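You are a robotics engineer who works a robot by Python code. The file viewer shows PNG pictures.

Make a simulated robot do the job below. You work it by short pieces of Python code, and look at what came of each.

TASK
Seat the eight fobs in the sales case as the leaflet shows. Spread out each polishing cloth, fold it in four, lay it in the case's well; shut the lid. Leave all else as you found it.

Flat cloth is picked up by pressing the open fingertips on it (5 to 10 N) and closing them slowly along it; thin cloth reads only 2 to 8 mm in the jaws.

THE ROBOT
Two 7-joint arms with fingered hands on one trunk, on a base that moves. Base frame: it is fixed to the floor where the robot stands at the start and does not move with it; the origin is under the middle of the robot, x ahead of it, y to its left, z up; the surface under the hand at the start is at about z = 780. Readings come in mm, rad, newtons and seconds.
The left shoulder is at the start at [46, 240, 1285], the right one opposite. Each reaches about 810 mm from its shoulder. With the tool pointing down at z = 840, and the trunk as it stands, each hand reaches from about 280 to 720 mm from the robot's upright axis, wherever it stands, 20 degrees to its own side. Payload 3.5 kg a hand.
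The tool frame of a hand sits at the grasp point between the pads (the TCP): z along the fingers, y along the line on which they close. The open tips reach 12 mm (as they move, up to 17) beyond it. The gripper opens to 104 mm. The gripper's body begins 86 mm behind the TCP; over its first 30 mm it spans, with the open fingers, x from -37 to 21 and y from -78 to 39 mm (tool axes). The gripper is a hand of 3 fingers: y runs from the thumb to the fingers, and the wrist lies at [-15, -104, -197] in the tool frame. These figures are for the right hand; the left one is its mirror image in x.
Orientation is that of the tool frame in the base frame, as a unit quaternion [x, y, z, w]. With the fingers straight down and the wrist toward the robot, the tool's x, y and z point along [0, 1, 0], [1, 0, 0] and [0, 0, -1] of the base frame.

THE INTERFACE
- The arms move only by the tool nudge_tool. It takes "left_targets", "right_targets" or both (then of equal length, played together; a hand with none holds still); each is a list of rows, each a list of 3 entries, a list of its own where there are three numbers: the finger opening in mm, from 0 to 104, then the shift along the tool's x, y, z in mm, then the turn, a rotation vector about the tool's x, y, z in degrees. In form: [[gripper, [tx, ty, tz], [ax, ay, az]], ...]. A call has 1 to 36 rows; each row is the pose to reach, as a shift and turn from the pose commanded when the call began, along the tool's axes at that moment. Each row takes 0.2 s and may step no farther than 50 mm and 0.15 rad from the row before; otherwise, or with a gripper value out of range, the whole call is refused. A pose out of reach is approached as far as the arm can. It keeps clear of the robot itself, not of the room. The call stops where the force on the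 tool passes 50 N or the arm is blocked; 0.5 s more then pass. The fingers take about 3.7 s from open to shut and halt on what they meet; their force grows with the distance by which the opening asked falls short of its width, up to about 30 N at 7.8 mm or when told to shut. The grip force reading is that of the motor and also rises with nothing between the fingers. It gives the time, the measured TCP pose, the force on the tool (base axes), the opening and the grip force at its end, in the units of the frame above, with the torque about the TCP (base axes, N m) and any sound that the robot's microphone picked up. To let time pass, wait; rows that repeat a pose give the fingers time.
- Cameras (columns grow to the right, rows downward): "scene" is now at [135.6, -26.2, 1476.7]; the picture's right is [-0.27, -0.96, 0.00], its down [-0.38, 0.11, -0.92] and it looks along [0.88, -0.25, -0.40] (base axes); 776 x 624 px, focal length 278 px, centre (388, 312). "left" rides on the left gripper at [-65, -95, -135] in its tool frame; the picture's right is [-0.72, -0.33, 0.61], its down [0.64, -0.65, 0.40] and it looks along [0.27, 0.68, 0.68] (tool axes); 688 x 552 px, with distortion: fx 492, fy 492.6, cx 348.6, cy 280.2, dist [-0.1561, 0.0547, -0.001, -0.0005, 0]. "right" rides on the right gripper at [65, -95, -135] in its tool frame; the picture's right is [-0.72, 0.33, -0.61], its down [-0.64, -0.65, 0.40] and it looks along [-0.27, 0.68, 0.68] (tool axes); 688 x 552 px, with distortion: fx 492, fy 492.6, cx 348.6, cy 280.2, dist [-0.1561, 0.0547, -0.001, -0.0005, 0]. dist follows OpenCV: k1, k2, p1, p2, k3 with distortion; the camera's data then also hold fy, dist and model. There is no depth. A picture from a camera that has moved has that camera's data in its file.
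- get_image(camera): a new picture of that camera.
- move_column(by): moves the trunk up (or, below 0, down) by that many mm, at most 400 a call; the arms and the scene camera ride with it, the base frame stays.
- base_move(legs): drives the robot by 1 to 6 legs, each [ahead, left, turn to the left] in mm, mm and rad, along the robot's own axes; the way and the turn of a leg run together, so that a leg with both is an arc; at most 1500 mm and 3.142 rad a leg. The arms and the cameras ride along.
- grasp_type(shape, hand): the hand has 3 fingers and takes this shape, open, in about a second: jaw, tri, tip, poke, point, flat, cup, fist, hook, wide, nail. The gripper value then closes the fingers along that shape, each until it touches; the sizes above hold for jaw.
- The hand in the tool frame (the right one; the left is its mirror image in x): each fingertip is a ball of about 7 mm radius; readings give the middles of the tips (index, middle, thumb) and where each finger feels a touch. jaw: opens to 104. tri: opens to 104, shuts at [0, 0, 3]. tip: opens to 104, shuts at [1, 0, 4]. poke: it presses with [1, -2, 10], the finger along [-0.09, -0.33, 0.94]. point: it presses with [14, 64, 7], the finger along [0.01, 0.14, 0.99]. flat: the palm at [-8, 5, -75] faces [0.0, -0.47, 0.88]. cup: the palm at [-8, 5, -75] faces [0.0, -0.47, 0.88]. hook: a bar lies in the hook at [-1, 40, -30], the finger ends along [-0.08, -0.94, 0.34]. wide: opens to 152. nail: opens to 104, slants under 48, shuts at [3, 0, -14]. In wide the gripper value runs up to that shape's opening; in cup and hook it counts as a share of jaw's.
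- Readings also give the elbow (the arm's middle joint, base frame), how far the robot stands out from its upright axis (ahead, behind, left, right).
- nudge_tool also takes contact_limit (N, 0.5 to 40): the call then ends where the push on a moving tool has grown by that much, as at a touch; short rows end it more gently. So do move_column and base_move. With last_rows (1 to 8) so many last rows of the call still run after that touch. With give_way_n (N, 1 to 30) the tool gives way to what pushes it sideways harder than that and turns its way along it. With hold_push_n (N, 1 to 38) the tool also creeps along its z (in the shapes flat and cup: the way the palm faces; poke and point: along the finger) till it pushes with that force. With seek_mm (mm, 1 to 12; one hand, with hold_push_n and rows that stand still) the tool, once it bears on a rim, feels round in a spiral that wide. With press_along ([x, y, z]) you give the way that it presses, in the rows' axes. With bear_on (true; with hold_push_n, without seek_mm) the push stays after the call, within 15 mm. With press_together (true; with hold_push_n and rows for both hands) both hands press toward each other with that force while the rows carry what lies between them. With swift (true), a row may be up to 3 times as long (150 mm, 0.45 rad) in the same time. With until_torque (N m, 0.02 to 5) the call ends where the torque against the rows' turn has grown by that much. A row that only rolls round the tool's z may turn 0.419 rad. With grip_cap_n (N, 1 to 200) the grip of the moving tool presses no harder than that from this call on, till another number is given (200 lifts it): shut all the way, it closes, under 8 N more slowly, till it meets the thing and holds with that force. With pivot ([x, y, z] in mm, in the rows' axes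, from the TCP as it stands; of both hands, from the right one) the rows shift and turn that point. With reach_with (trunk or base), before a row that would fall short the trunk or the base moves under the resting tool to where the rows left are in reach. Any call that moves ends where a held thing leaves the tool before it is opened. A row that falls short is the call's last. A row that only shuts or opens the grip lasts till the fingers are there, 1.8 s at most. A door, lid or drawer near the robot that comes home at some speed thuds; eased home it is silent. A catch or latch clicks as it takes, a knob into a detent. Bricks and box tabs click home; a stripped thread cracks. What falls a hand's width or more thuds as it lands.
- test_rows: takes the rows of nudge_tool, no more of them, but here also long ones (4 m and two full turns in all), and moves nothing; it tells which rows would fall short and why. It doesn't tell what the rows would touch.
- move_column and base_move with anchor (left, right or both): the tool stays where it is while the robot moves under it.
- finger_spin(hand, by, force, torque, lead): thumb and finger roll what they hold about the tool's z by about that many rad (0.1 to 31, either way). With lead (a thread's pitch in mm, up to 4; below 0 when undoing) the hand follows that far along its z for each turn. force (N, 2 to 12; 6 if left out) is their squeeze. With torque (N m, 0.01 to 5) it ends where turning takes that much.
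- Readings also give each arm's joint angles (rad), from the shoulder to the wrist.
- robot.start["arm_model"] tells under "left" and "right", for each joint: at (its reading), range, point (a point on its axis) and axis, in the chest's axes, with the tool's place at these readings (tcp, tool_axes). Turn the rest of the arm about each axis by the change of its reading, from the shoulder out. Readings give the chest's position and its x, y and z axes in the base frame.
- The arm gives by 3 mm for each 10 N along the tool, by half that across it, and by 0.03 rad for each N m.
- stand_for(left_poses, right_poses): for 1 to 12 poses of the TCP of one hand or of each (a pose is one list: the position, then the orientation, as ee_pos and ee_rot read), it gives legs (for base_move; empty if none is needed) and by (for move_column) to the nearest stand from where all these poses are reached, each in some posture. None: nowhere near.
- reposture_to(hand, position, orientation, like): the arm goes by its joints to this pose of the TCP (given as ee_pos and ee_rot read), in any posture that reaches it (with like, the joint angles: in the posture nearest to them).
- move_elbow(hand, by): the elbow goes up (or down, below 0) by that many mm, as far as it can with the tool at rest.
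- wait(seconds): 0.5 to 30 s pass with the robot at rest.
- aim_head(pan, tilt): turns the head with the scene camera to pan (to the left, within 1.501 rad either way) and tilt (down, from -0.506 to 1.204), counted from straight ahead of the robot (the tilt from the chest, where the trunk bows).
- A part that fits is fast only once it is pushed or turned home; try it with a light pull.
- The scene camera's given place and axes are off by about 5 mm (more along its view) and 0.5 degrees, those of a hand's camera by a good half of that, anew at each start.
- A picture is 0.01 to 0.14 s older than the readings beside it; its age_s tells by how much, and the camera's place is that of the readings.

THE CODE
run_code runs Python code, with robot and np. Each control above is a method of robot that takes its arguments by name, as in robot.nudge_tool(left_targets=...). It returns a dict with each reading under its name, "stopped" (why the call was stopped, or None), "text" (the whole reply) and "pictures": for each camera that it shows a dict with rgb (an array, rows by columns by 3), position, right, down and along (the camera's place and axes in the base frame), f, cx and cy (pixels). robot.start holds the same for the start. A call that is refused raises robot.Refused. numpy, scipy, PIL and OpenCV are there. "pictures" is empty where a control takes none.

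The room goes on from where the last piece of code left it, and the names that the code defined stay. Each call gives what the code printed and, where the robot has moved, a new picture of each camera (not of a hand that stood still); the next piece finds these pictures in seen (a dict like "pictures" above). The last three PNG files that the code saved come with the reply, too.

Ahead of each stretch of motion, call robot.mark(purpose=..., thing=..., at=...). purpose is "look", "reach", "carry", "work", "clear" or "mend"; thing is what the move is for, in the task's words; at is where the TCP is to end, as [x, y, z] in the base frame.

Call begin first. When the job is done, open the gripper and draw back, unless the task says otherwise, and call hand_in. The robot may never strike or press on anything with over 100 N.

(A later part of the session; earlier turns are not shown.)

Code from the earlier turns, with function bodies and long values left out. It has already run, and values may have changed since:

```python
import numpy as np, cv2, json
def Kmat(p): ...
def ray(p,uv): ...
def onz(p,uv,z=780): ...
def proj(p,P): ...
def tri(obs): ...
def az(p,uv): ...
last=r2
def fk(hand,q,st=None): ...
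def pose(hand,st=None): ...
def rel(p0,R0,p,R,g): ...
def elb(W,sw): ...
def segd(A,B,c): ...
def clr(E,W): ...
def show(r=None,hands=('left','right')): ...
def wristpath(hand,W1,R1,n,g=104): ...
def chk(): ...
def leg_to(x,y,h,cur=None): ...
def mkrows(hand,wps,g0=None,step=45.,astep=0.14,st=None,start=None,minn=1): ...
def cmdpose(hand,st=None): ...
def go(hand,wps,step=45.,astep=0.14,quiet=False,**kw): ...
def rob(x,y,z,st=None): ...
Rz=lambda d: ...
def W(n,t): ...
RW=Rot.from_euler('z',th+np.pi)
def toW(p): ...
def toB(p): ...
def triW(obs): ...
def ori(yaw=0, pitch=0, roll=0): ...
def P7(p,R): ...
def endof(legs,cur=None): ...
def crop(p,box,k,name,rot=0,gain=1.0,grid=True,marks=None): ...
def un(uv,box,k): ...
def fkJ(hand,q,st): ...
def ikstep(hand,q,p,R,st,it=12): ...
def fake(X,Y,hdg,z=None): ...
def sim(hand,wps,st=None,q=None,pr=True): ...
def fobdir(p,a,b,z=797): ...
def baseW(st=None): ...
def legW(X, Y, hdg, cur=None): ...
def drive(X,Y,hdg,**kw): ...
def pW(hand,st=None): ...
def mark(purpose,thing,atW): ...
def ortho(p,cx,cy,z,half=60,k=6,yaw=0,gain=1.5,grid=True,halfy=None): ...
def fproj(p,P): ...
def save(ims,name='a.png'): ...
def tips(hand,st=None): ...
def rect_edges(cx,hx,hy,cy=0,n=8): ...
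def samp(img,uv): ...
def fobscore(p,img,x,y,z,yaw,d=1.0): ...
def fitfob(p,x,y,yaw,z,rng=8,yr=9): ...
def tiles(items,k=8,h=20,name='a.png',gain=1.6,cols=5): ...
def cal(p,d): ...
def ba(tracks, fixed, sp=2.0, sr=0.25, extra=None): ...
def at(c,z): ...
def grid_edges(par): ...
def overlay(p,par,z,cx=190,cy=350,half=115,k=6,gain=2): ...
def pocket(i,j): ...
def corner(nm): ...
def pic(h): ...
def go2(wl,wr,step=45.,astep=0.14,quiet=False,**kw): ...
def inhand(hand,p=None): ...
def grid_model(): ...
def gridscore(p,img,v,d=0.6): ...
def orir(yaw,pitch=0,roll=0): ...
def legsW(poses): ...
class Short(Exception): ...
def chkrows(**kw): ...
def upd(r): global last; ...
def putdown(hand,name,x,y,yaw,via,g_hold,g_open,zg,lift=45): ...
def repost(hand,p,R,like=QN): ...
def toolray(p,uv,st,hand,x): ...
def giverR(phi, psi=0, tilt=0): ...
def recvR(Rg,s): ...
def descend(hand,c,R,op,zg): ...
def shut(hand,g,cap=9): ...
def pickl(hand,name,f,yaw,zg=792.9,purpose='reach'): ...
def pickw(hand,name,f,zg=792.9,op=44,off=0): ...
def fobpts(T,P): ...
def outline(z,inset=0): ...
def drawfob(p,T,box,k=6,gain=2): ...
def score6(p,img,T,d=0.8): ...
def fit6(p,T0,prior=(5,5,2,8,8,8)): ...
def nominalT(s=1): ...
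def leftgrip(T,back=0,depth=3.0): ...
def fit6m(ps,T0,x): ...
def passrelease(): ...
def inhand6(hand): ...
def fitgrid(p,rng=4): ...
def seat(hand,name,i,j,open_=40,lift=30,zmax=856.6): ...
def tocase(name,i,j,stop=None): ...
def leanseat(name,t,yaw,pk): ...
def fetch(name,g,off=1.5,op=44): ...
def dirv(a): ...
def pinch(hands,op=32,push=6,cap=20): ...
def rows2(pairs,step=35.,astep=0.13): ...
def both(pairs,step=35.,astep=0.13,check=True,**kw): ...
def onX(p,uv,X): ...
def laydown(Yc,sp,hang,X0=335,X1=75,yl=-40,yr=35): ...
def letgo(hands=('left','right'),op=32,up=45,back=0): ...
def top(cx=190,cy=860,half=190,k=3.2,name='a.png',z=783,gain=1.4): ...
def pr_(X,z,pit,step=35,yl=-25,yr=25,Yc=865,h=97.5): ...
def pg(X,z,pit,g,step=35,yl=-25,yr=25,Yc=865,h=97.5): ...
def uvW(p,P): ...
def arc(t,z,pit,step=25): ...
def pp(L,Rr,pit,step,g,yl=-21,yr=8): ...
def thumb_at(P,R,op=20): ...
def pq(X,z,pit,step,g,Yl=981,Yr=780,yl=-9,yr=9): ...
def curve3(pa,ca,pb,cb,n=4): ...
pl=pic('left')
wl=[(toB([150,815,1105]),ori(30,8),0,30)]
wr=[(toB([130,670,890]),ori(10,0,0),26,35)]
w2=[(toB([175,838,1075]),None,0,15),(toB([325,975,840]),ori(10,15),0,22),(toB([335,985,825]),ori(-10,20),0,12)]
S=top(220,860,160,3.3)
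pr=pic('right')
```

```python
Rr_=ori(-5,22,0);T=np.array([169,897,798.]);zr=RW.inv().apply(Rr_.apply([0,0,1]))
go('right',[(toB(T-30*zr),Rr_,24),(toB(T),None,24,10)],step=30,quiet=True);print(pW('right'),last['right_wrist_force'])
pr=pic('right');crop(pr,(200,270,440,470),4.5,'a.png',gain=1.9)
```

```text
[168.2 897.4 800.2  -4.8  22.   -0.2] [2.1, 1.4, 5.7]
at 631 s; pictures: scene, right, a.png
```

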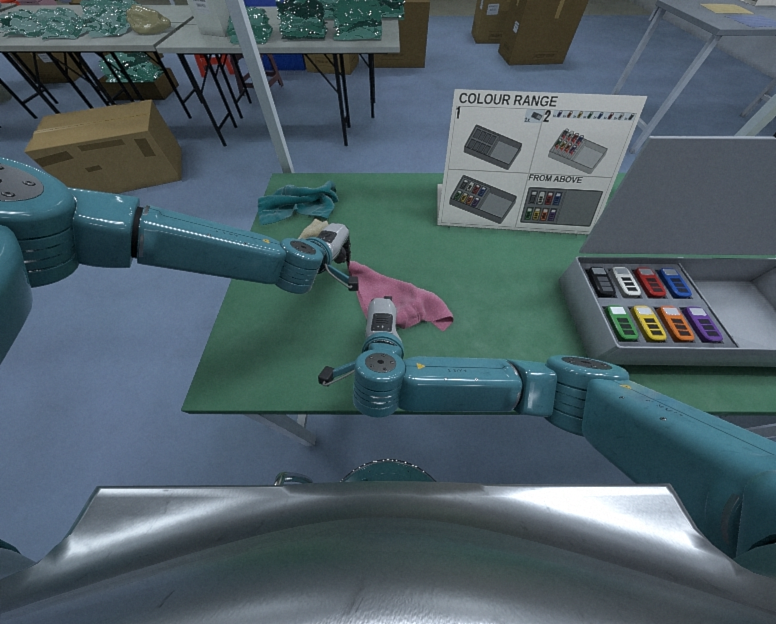

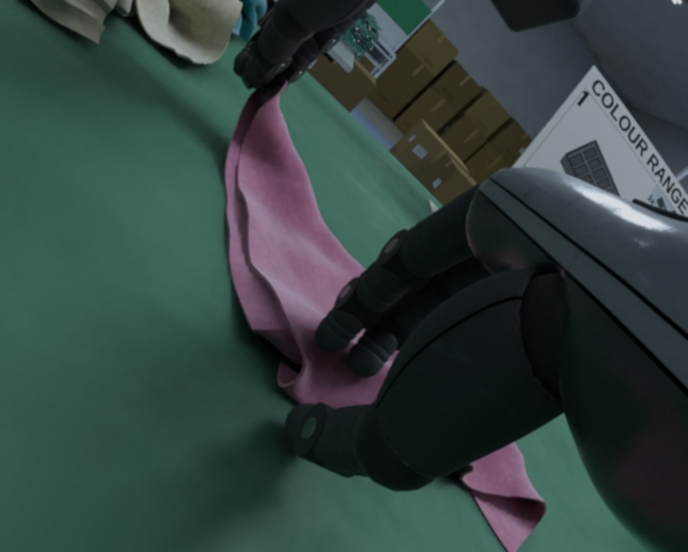

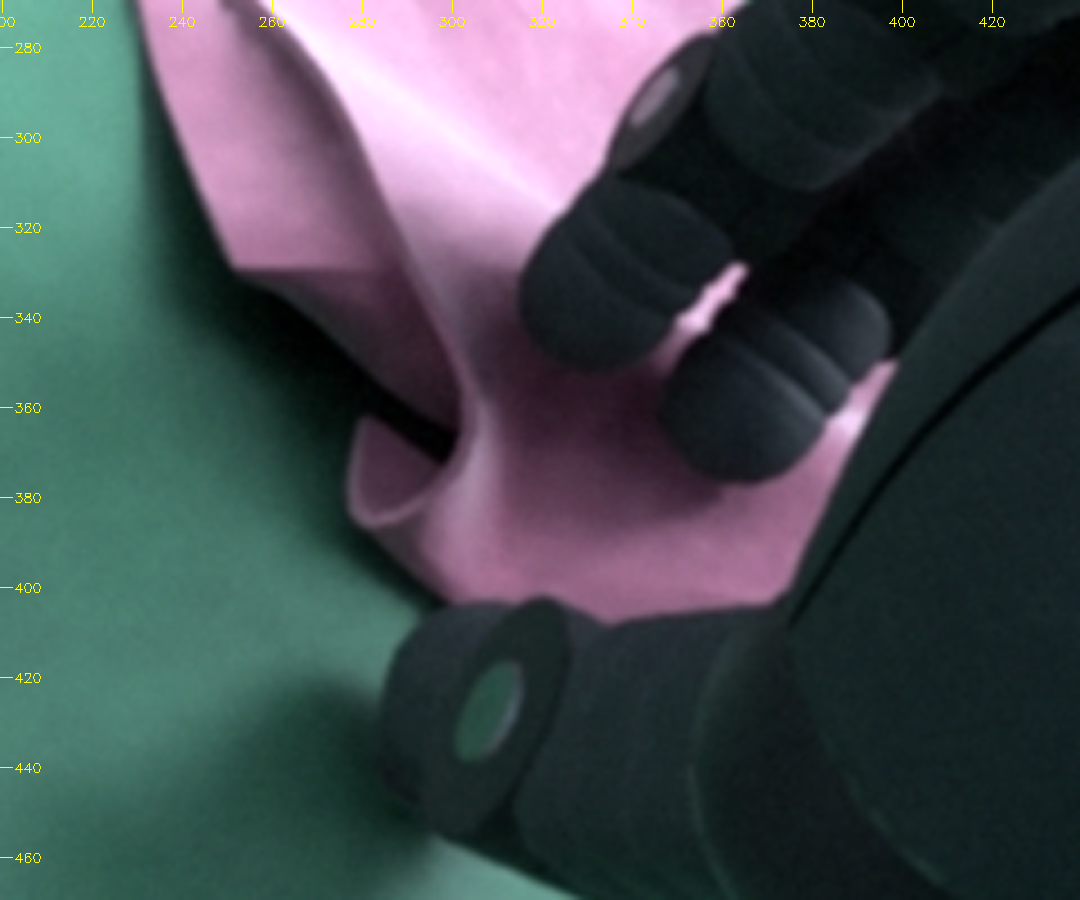

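```python
go('right',[(toB([169,897,799]),ori(-5,5),24,10)],quiet=True)
pinch(['right'],24,5)
go('right',[(toB([168,896,815]),None,0,8),(toB([175,865,870]),ori(5,8),0,20)],quiet=True);print(pW('right'),last['right_finger_gap'])
```

```text
right [170.4 897.7 791.7  -4.9   5.2   0.2] gap 8.4 gf 20.0 F [-0.2, 1.1, 5.0] None
[]
[174.7 864.6 867.6   4.7   7.7  -0.3] 3.8
at 637 s; pictures: scene, right
```

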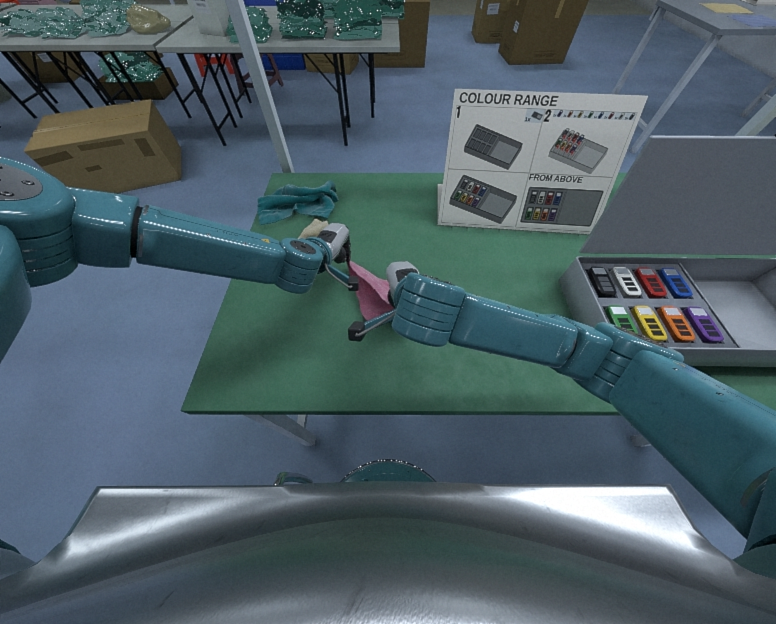

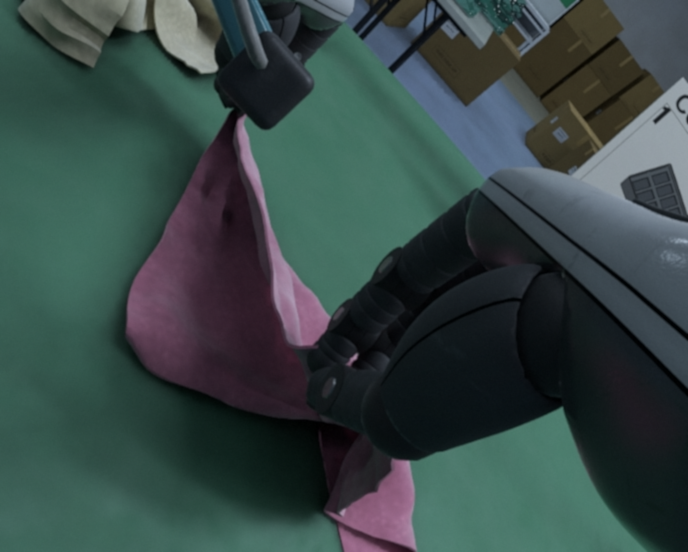

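```python
mark('work','pink polishing cloth',[280,888,1065])
both([(np.array([305,985,920.]),ori(-18,15),np.array([215,815,930.]),ori(18,12),25,0),(np.array([280,987,1065.]),ori(-22,15),np.array([280,789,1065.]),ori(28,15),30,0)])
S=pic('scene');crop(S,(290,130,490,300),6,'a.png',gain=1.6)
```

```text
left [ 279.6  987.1 1065.1  -21.8   14.8   -0.1] gap 0.0 F [ 0.5 -0.1 -0.4] q [2.398, 0.648, -2.161, 2.025, 1.051, -0.74, 1.333]
right [ 280.1  788.3 1065.1   28.    15.     0.3] gap 3.8 F [-0.5 -0.4  0. ] q [1.323, 0.607, -0.829, 1.997, 0.878, -1.414, 0.606]
at 640 s; pictures: scene, right, left, a.png
```

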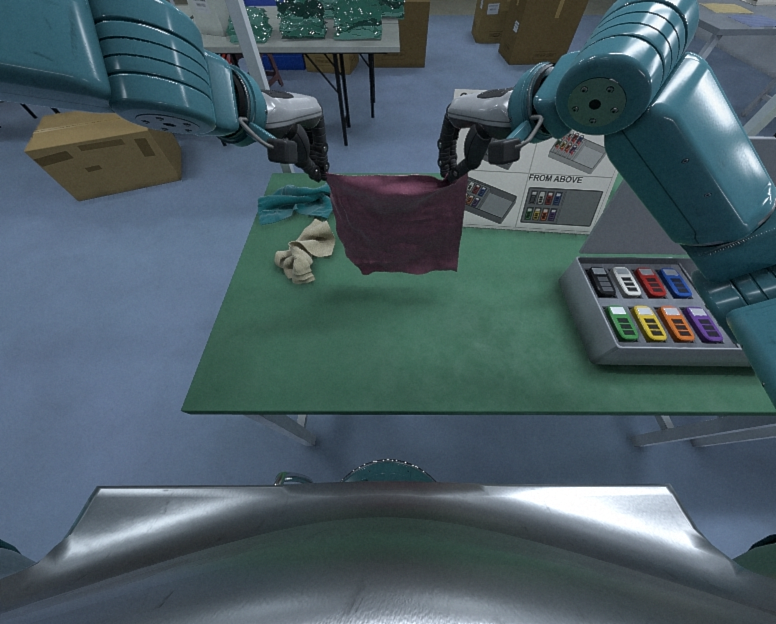

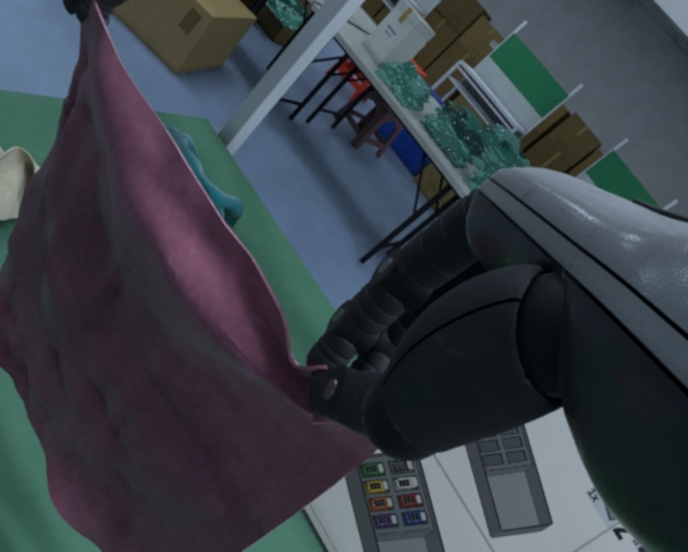

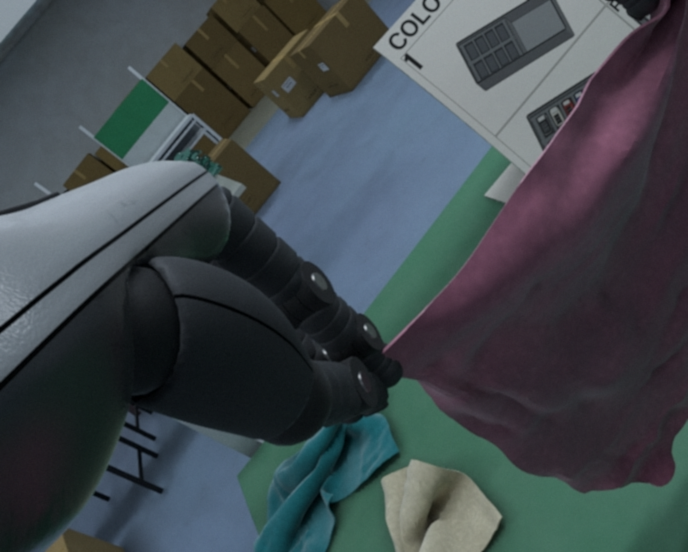

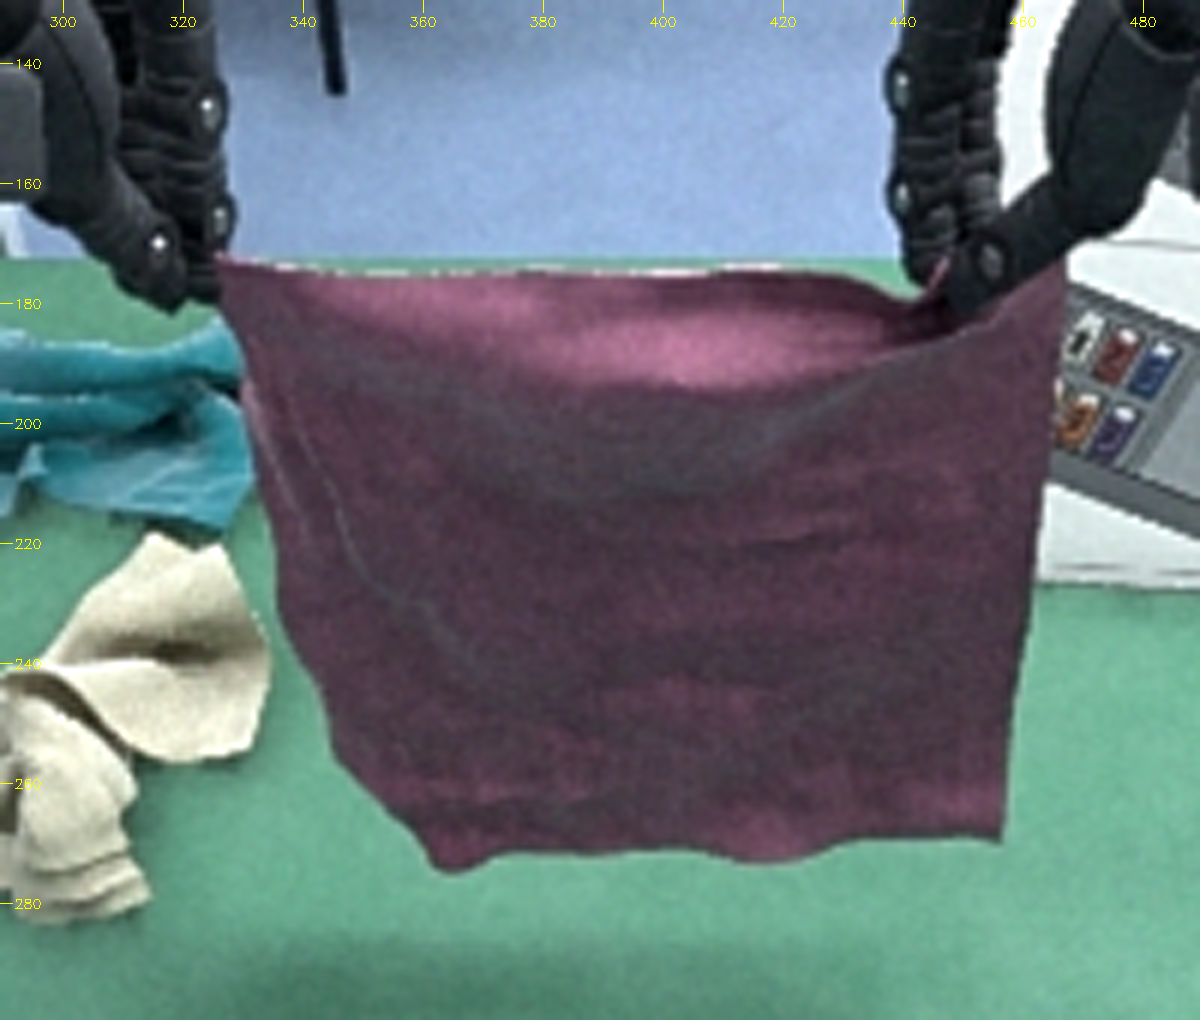

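```python
def pq(X,z,pit,step,g,Yl=990,Yr=782,yl=-20,yr=26): return pp([X,Yl,z],[X,Yr,z],pit,step,g,yl,yr)
path=[pq(400,1050,22,35,0),pq(385,1034,22,14,0),pq(350,1015,20,16,0),pq(315,996,18,18,0),pq(135,825,12,22,0),pq(108,800,12,14,0)]
r=rows2(path);print(len(r['left']),chkrows(left_targets=r['left'],right_targets=r['right']))
mark('work','pink polishing cloth',[108,886,800])
both(path)
S=top(220,885,160,3.3)
```

```text
27 ['every row is in reach']
left [108.9 989.7 798.6 -20.2  12.3   0. ] gap 0.0 F [ 0.6 -3.1 -0.2] q [1.463, 0.7, -2.182, 2.361, -0.073, -1.302, 1.806]
right [109.1 782.  799.3  26.2  12.5  -0.1] gap 3.8 F [-0.3  1.1  1.3] q [0.489, 0.815, -1.096, 2.358, -0.007, -1.124, 0.922]
at 649 s; pictures: scene, right, left, a.png
```

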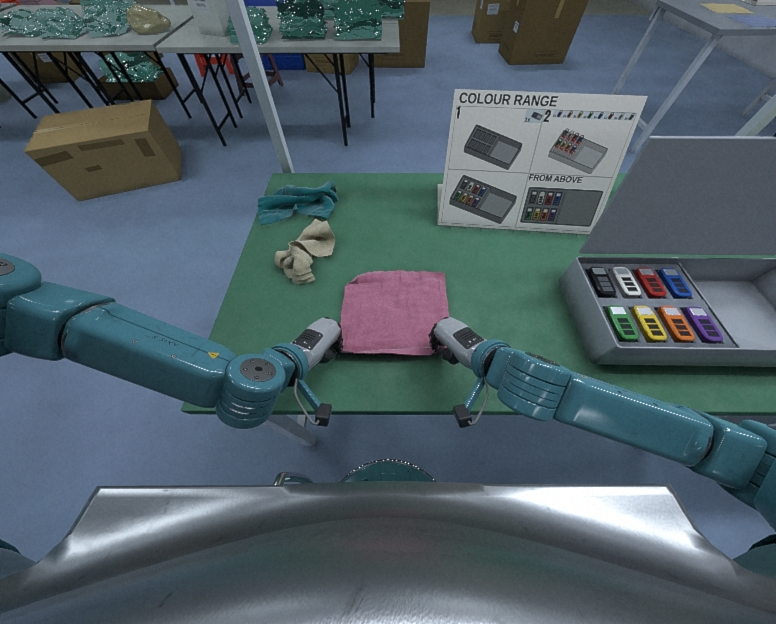

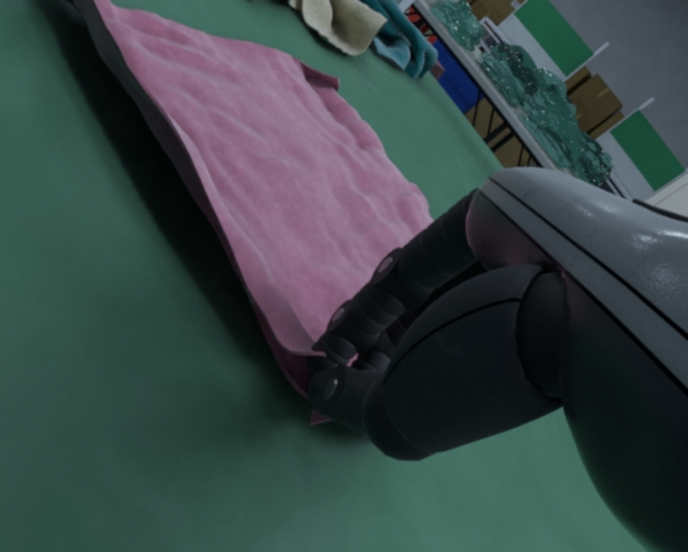

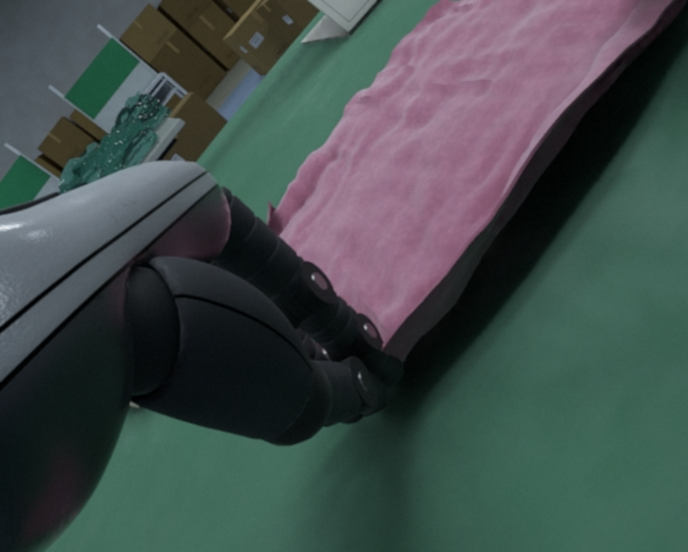

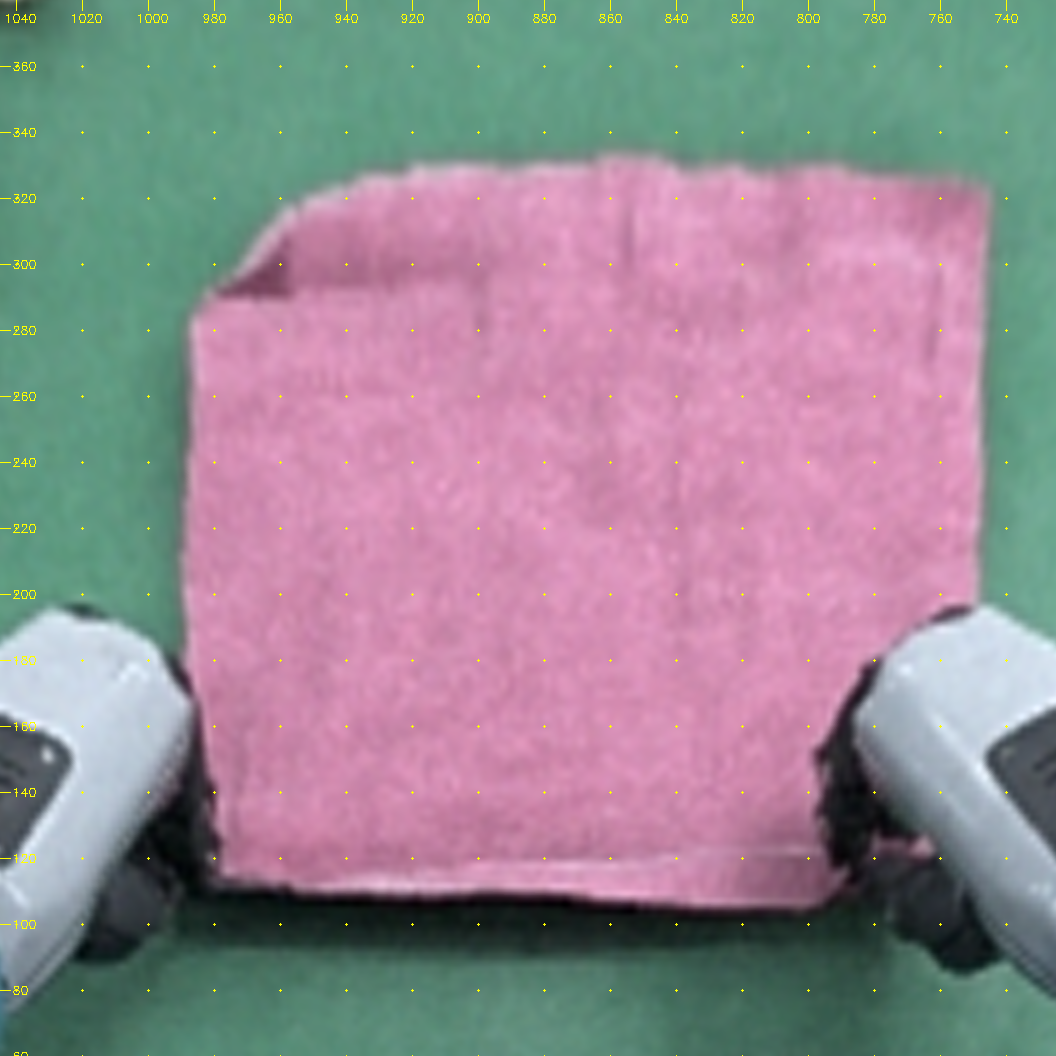

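```python
path=[pq(105,796,10,6,0),pq(105,796,10,6,20),pq(105,796,10,6,20),pq(86,796,5,10,20),pq(95,832,0,20,24)]
r=rows2(path);print(len(r['left']),chkrows(left_targets=r['left'],right_targets=r['right']))
mark('clear','pink polishing cloth',[95,886,832])
both(path)
wl=[(toB([275,940,850]),ori(-20,12),20)];wr=[(toB([112,866,840]),ori(85,0),36)]
a=mkrows('left',wl,step=30);b=mkrows('right',wr,step=30);n=max(len(a),len(b));a+=[a[-1]]*(n-len(a));b+=[b[-1]]*(n-len(b))
print(chkrows(left_targets=a,right_targets=b))
S=top(200,875,160,3.3)
```

```text
7 ['every row is in reach']
left [ 95.2 990.2 831.7 -19.9  -0.1  -0.1] gap 24.5 F [ 0.7 -0.6 -0.8] q [1.637, 0.684, -2.089, 2.424, 0.393, -1.278, 1.7]
right [ 94.7 781.7 832.1  26.2  -0.2  -0.2] gap 22.4 F [-0.3 -0.2  0. ] q [0.663, 0.73, -1.047, 2.423, 0.351, -1.473, 0.841]
['every row is in reach']
at 652 s; pictures: scene, right, left, a.png
```

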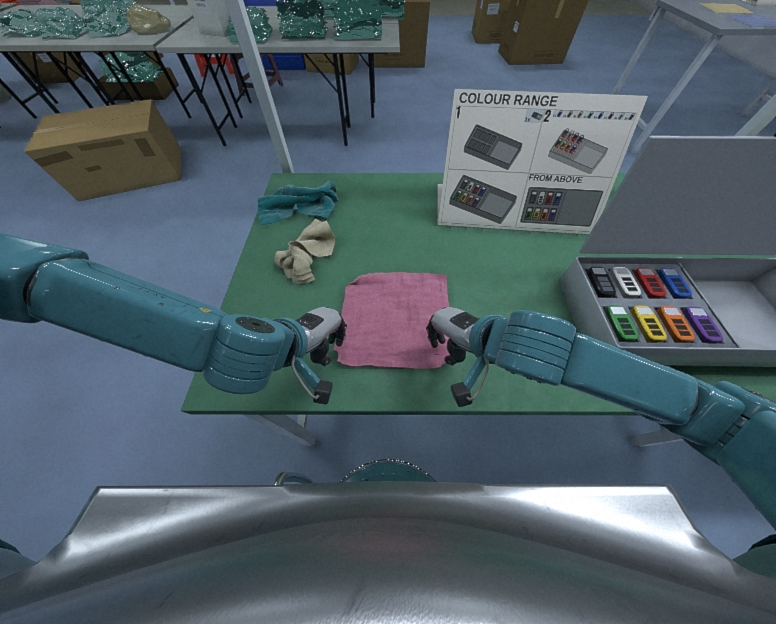

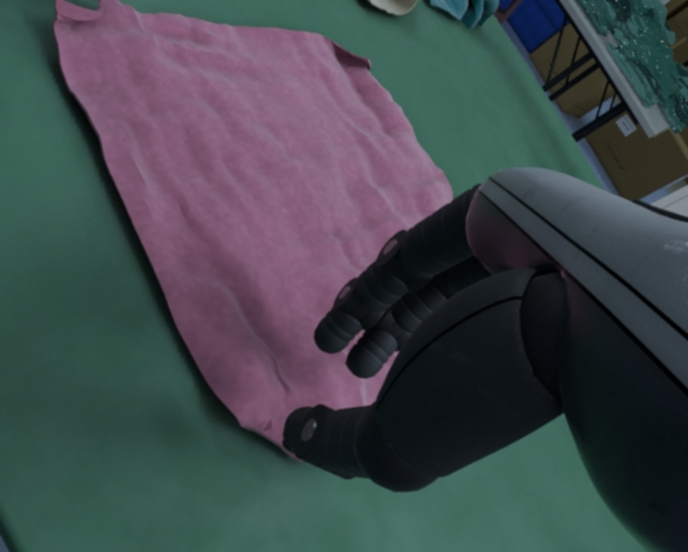

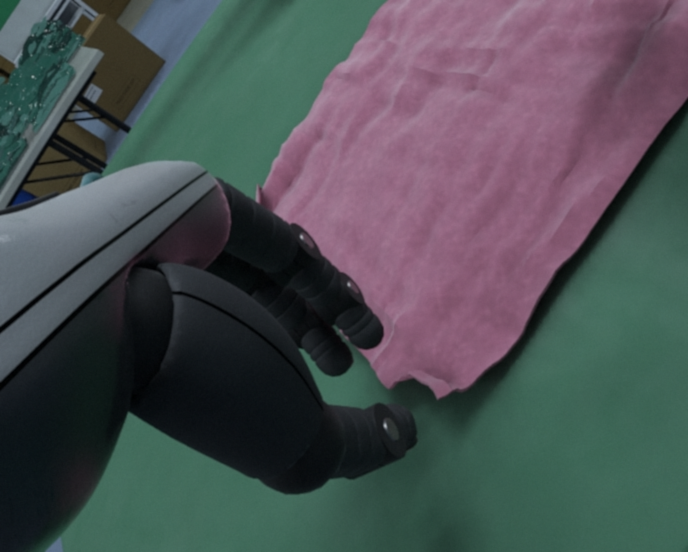

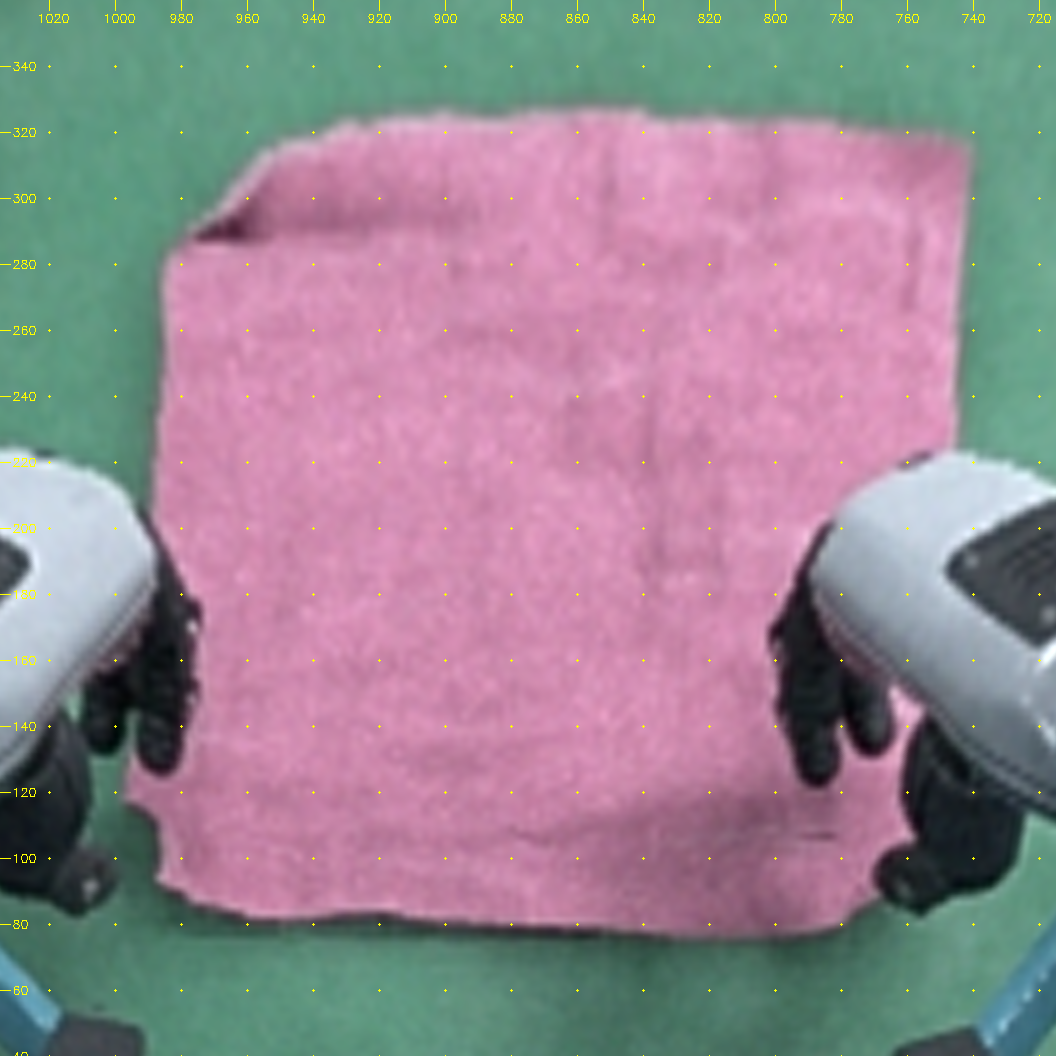

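```python
RLf=ori(-86,0);RRf=ori(84,0)
wl=[(toB([301,862,835]),RLf,40)];wr=[(toB([99,874,835]),RRf,40)]
def chk2(wl,wr,step=30):
    a=mkrows('left',wl,step=step);b=mkrows('right',wr,step=step);n=max(len(a),len(b));a+=[a[-1]]*(n-len(a));b+=[b[-1]]*(n-len(b))
    return chkrows(left_targets=a,right_targets=b)
print(chk2(wl+[(toB([301,862,792]),None,40)],wr+[(toB([99,874,792]),None,40)]))
sim('left',wl+[(toB([301,862,792]),None,40)]);sim('right',wr+[(toB([99,874,792]),None,40)]);
```

```text
['every row is in reach']
  tcp [301. 862. 835.] q [1.57, 0.12, -1.78, 0.89, 2.14, -0.85, -1.0] E [  99. 1136. 1109.] W [ 309.  967. 1032.] err 0 0.00
  tcp [301. 862. 792.] q [1.47, 0.07, -1.77, 0.75, 2.15, -0.84, -1.1] E [  92. 1119. 1081.] W [309. 967. 989.] err 0 0.00
  tcp [ 99. 874. 835.] q [1.01, 0.56, -1.21, 2.04, 1.1, -1.13, -0.17] E [  9. 508. 993.] W [ 103.  769. 1032.] err 0 0.00
  tcp [ 99. 874. 792.] q [0.94, 0.56, -1.25, 1.96, 1.05, -1.04, -0.24] E [ -3. 510. 978.] W [103. 769. 989.] err 0 0.00
at 652 s; pictures: scene
```

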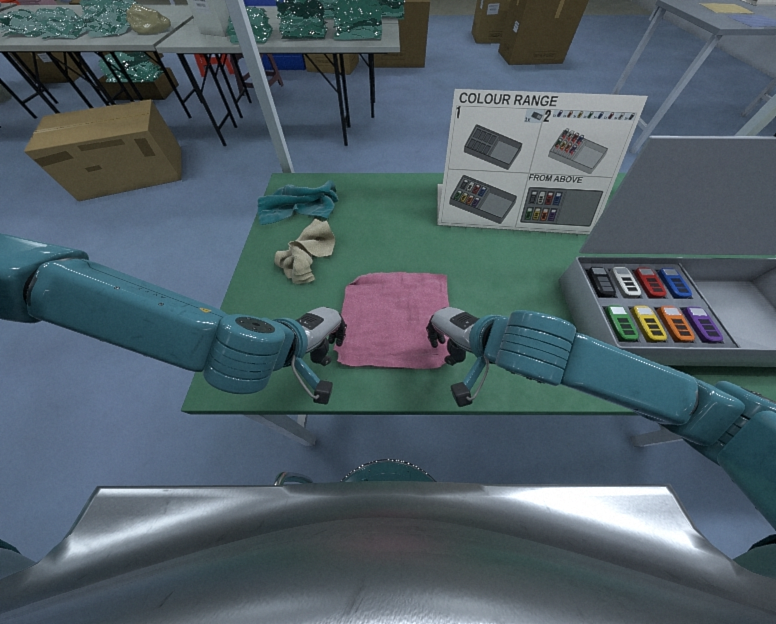

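```python
mark('reach','pink polishing cloth',[200,868,797])
go2(wl,wr,step=35,quiet=True)
S=top(200,875,160,3.3,name='b.png')
both([(np.array([301,862,797.]),RLf,np.array([99,874,797.]),RRf,13,40)])
mark('work','pink polishing cloth',[200,900,945])
pinch(['left','right'],40,7)
both([(np.array([301,863,815.]),RLf,np.array([100,874,815.]),RRf,10,0),(np.array([300,905,945.]),ori(-86,0),np.array([99,905,945.]),ori(86,0),28,0)])
```

```text
left [301.2 861.4 797.4 -86.    0.2   0.1] gap 39.5 F [ 0.1 -0.5  0. ] q [1.473, 0.075, -1.744, 0.771, 2.119, -0.85, -1.082]
right [ 99.1 874.  796.1  83.8   0.    0.1] gap 37.4 F [-0.7  0.1  0.3] q [0.942, 0.559, -1.248, 1.972, 1.054, -1.051, -0.227]
left [302.1 861.  791.7 -85.9   0.4   0.2] gap 4.9 gf 19.8 F [-0.5, -0.4, 7.8] None
right [ 98.2 874.4 792.3  83.8   0.2   0.2] gap 8.4 gf 20.2 F [1.7, 0.5, 6.6] None
[]
left [300.  905.1 941.4 -86.   -0.2  -0.1] gap 1.8 F [ 0.2 -0.8 -0.6] q [1.747, 0.309, -1.696, 1.127, 2.105, -0.998, -0.846]
right [ 99.1 905.1 942.7  86.   -0.3  -0.2] gap 8.0 F [-0.3 -0.5 -0.4] q [1.225, 0.422, -1.108, 2.08, 1.265, -1.342, -0.019]
at 663 s; pictures: scene, right, left, b.png
```

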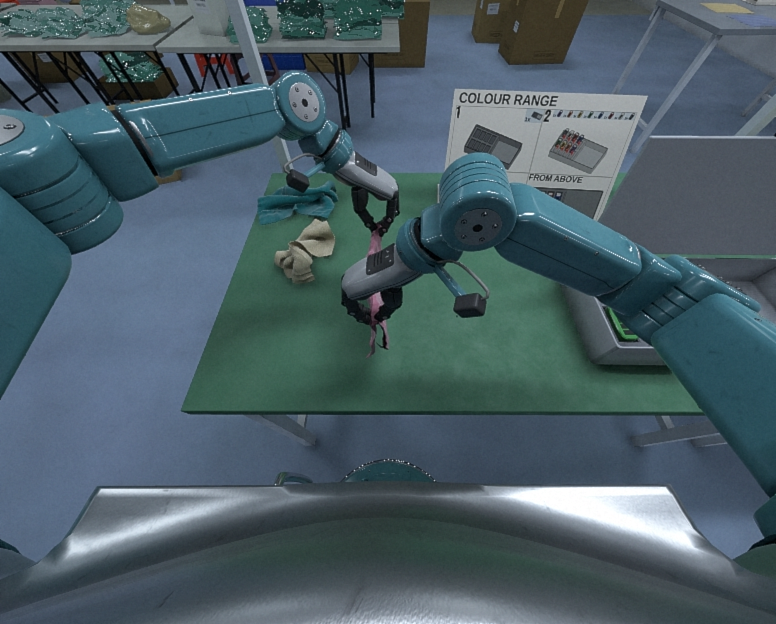

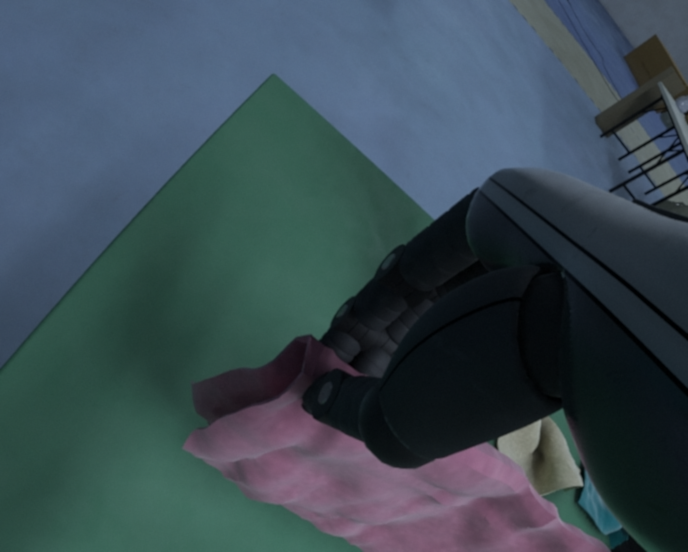

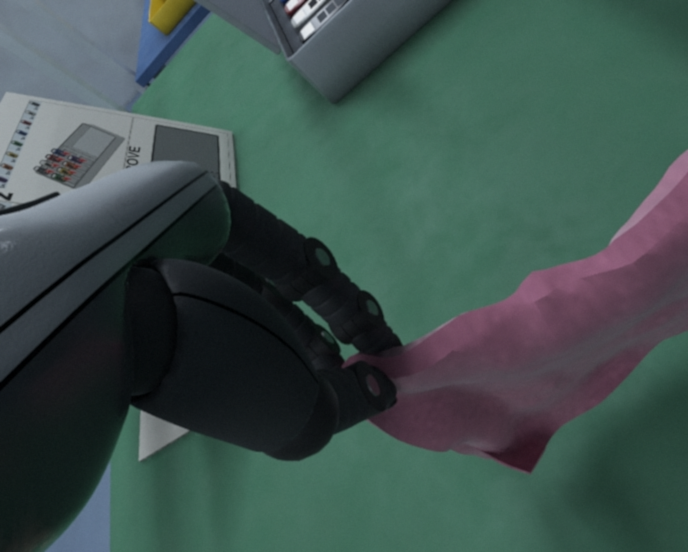

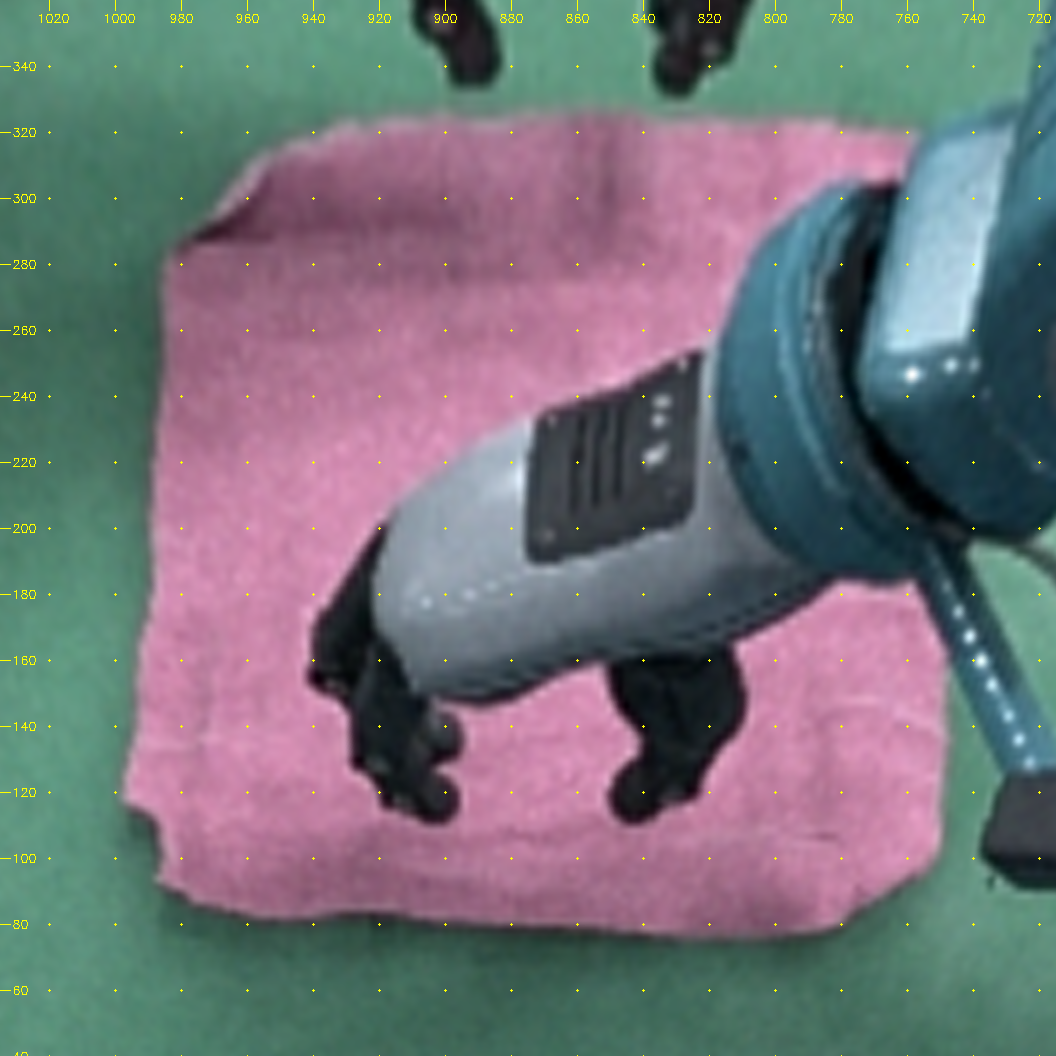

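```python
mark('work','pink polishing cloth',[81,830,802])
drive(baseW()[0]-118,baseW()[1],0)
print(pW('left'),pW('right'))
def pf(Y,z,step,g,Xn=-19,Xf=182,pl_=0,pr_=0): return (np.array([Xf,Y,z],float),ori(-86,pl_),np.array([Xn,Y,z],float),ori(86,pr_),step,g)
path=[pf(978,936,25,0),pf(972,921,12,0),pf(948,903,14,0),pf(920,884,16,0),pf(850,815,20,0),pf(830,802,12,0)]
r=rows2(path);print(len(r['left']),chkrows(left_targets=r['left'],right_targets=r['right']))
```

```text
t 664.7 stopped None | base [1714.7, -421.2, -2.853] chest [1661.4, -438.0, 1167.6]
base W [-394.1  885.5    0.2]
[180.5 904.  941.3 -86.   -0.2  -0.1] [-19.5 904.5 942.6  85.9  -0.4  -0.1]
18 ['every row is in reach']
at 665 s; pictures: scene, right, left
```

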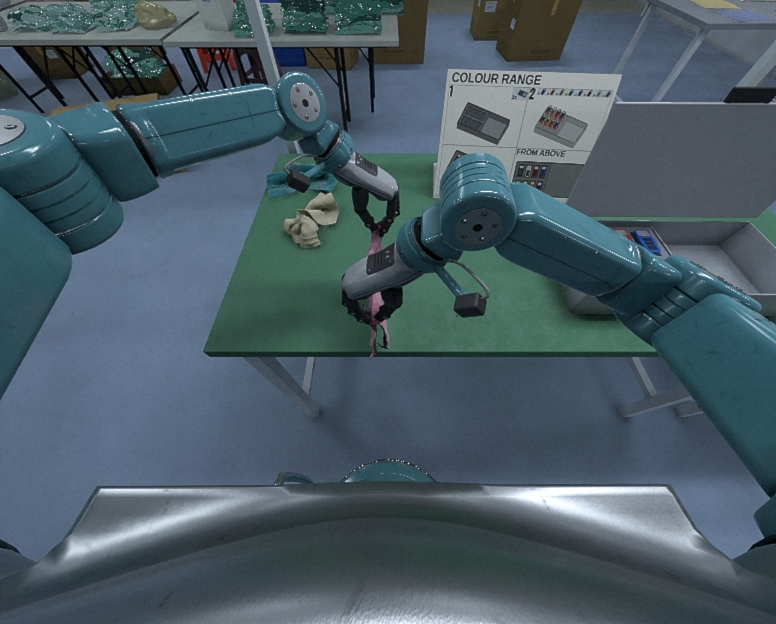

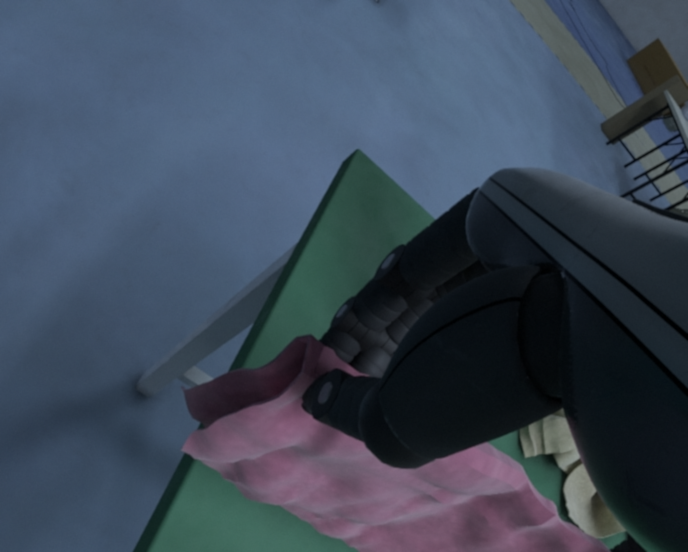

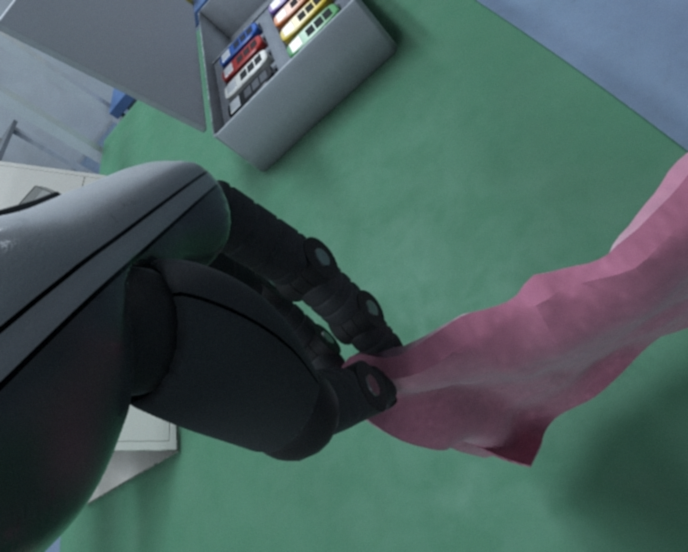

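```python
both(path)
S=top(80,890,150,3.4)
```

```text
left [182.2 829.9 802.2 -86.2  -0.2  -0.2] gap 1.8 F [0.  0.  0.3] q [1.457, -0.038, -1.689, 0.646, 2.066, -0.894, -1.068]
right [-18.7 830.5 801.8  85.9   0.1  -0. ] gap 8.0 F [-0.5  0.2  0.1] q [0.941, 0.691, -1.213, 2.018, 1.175, -1.033, -0.361]
at 669 s; pictures: scene, right, left, a.png
```

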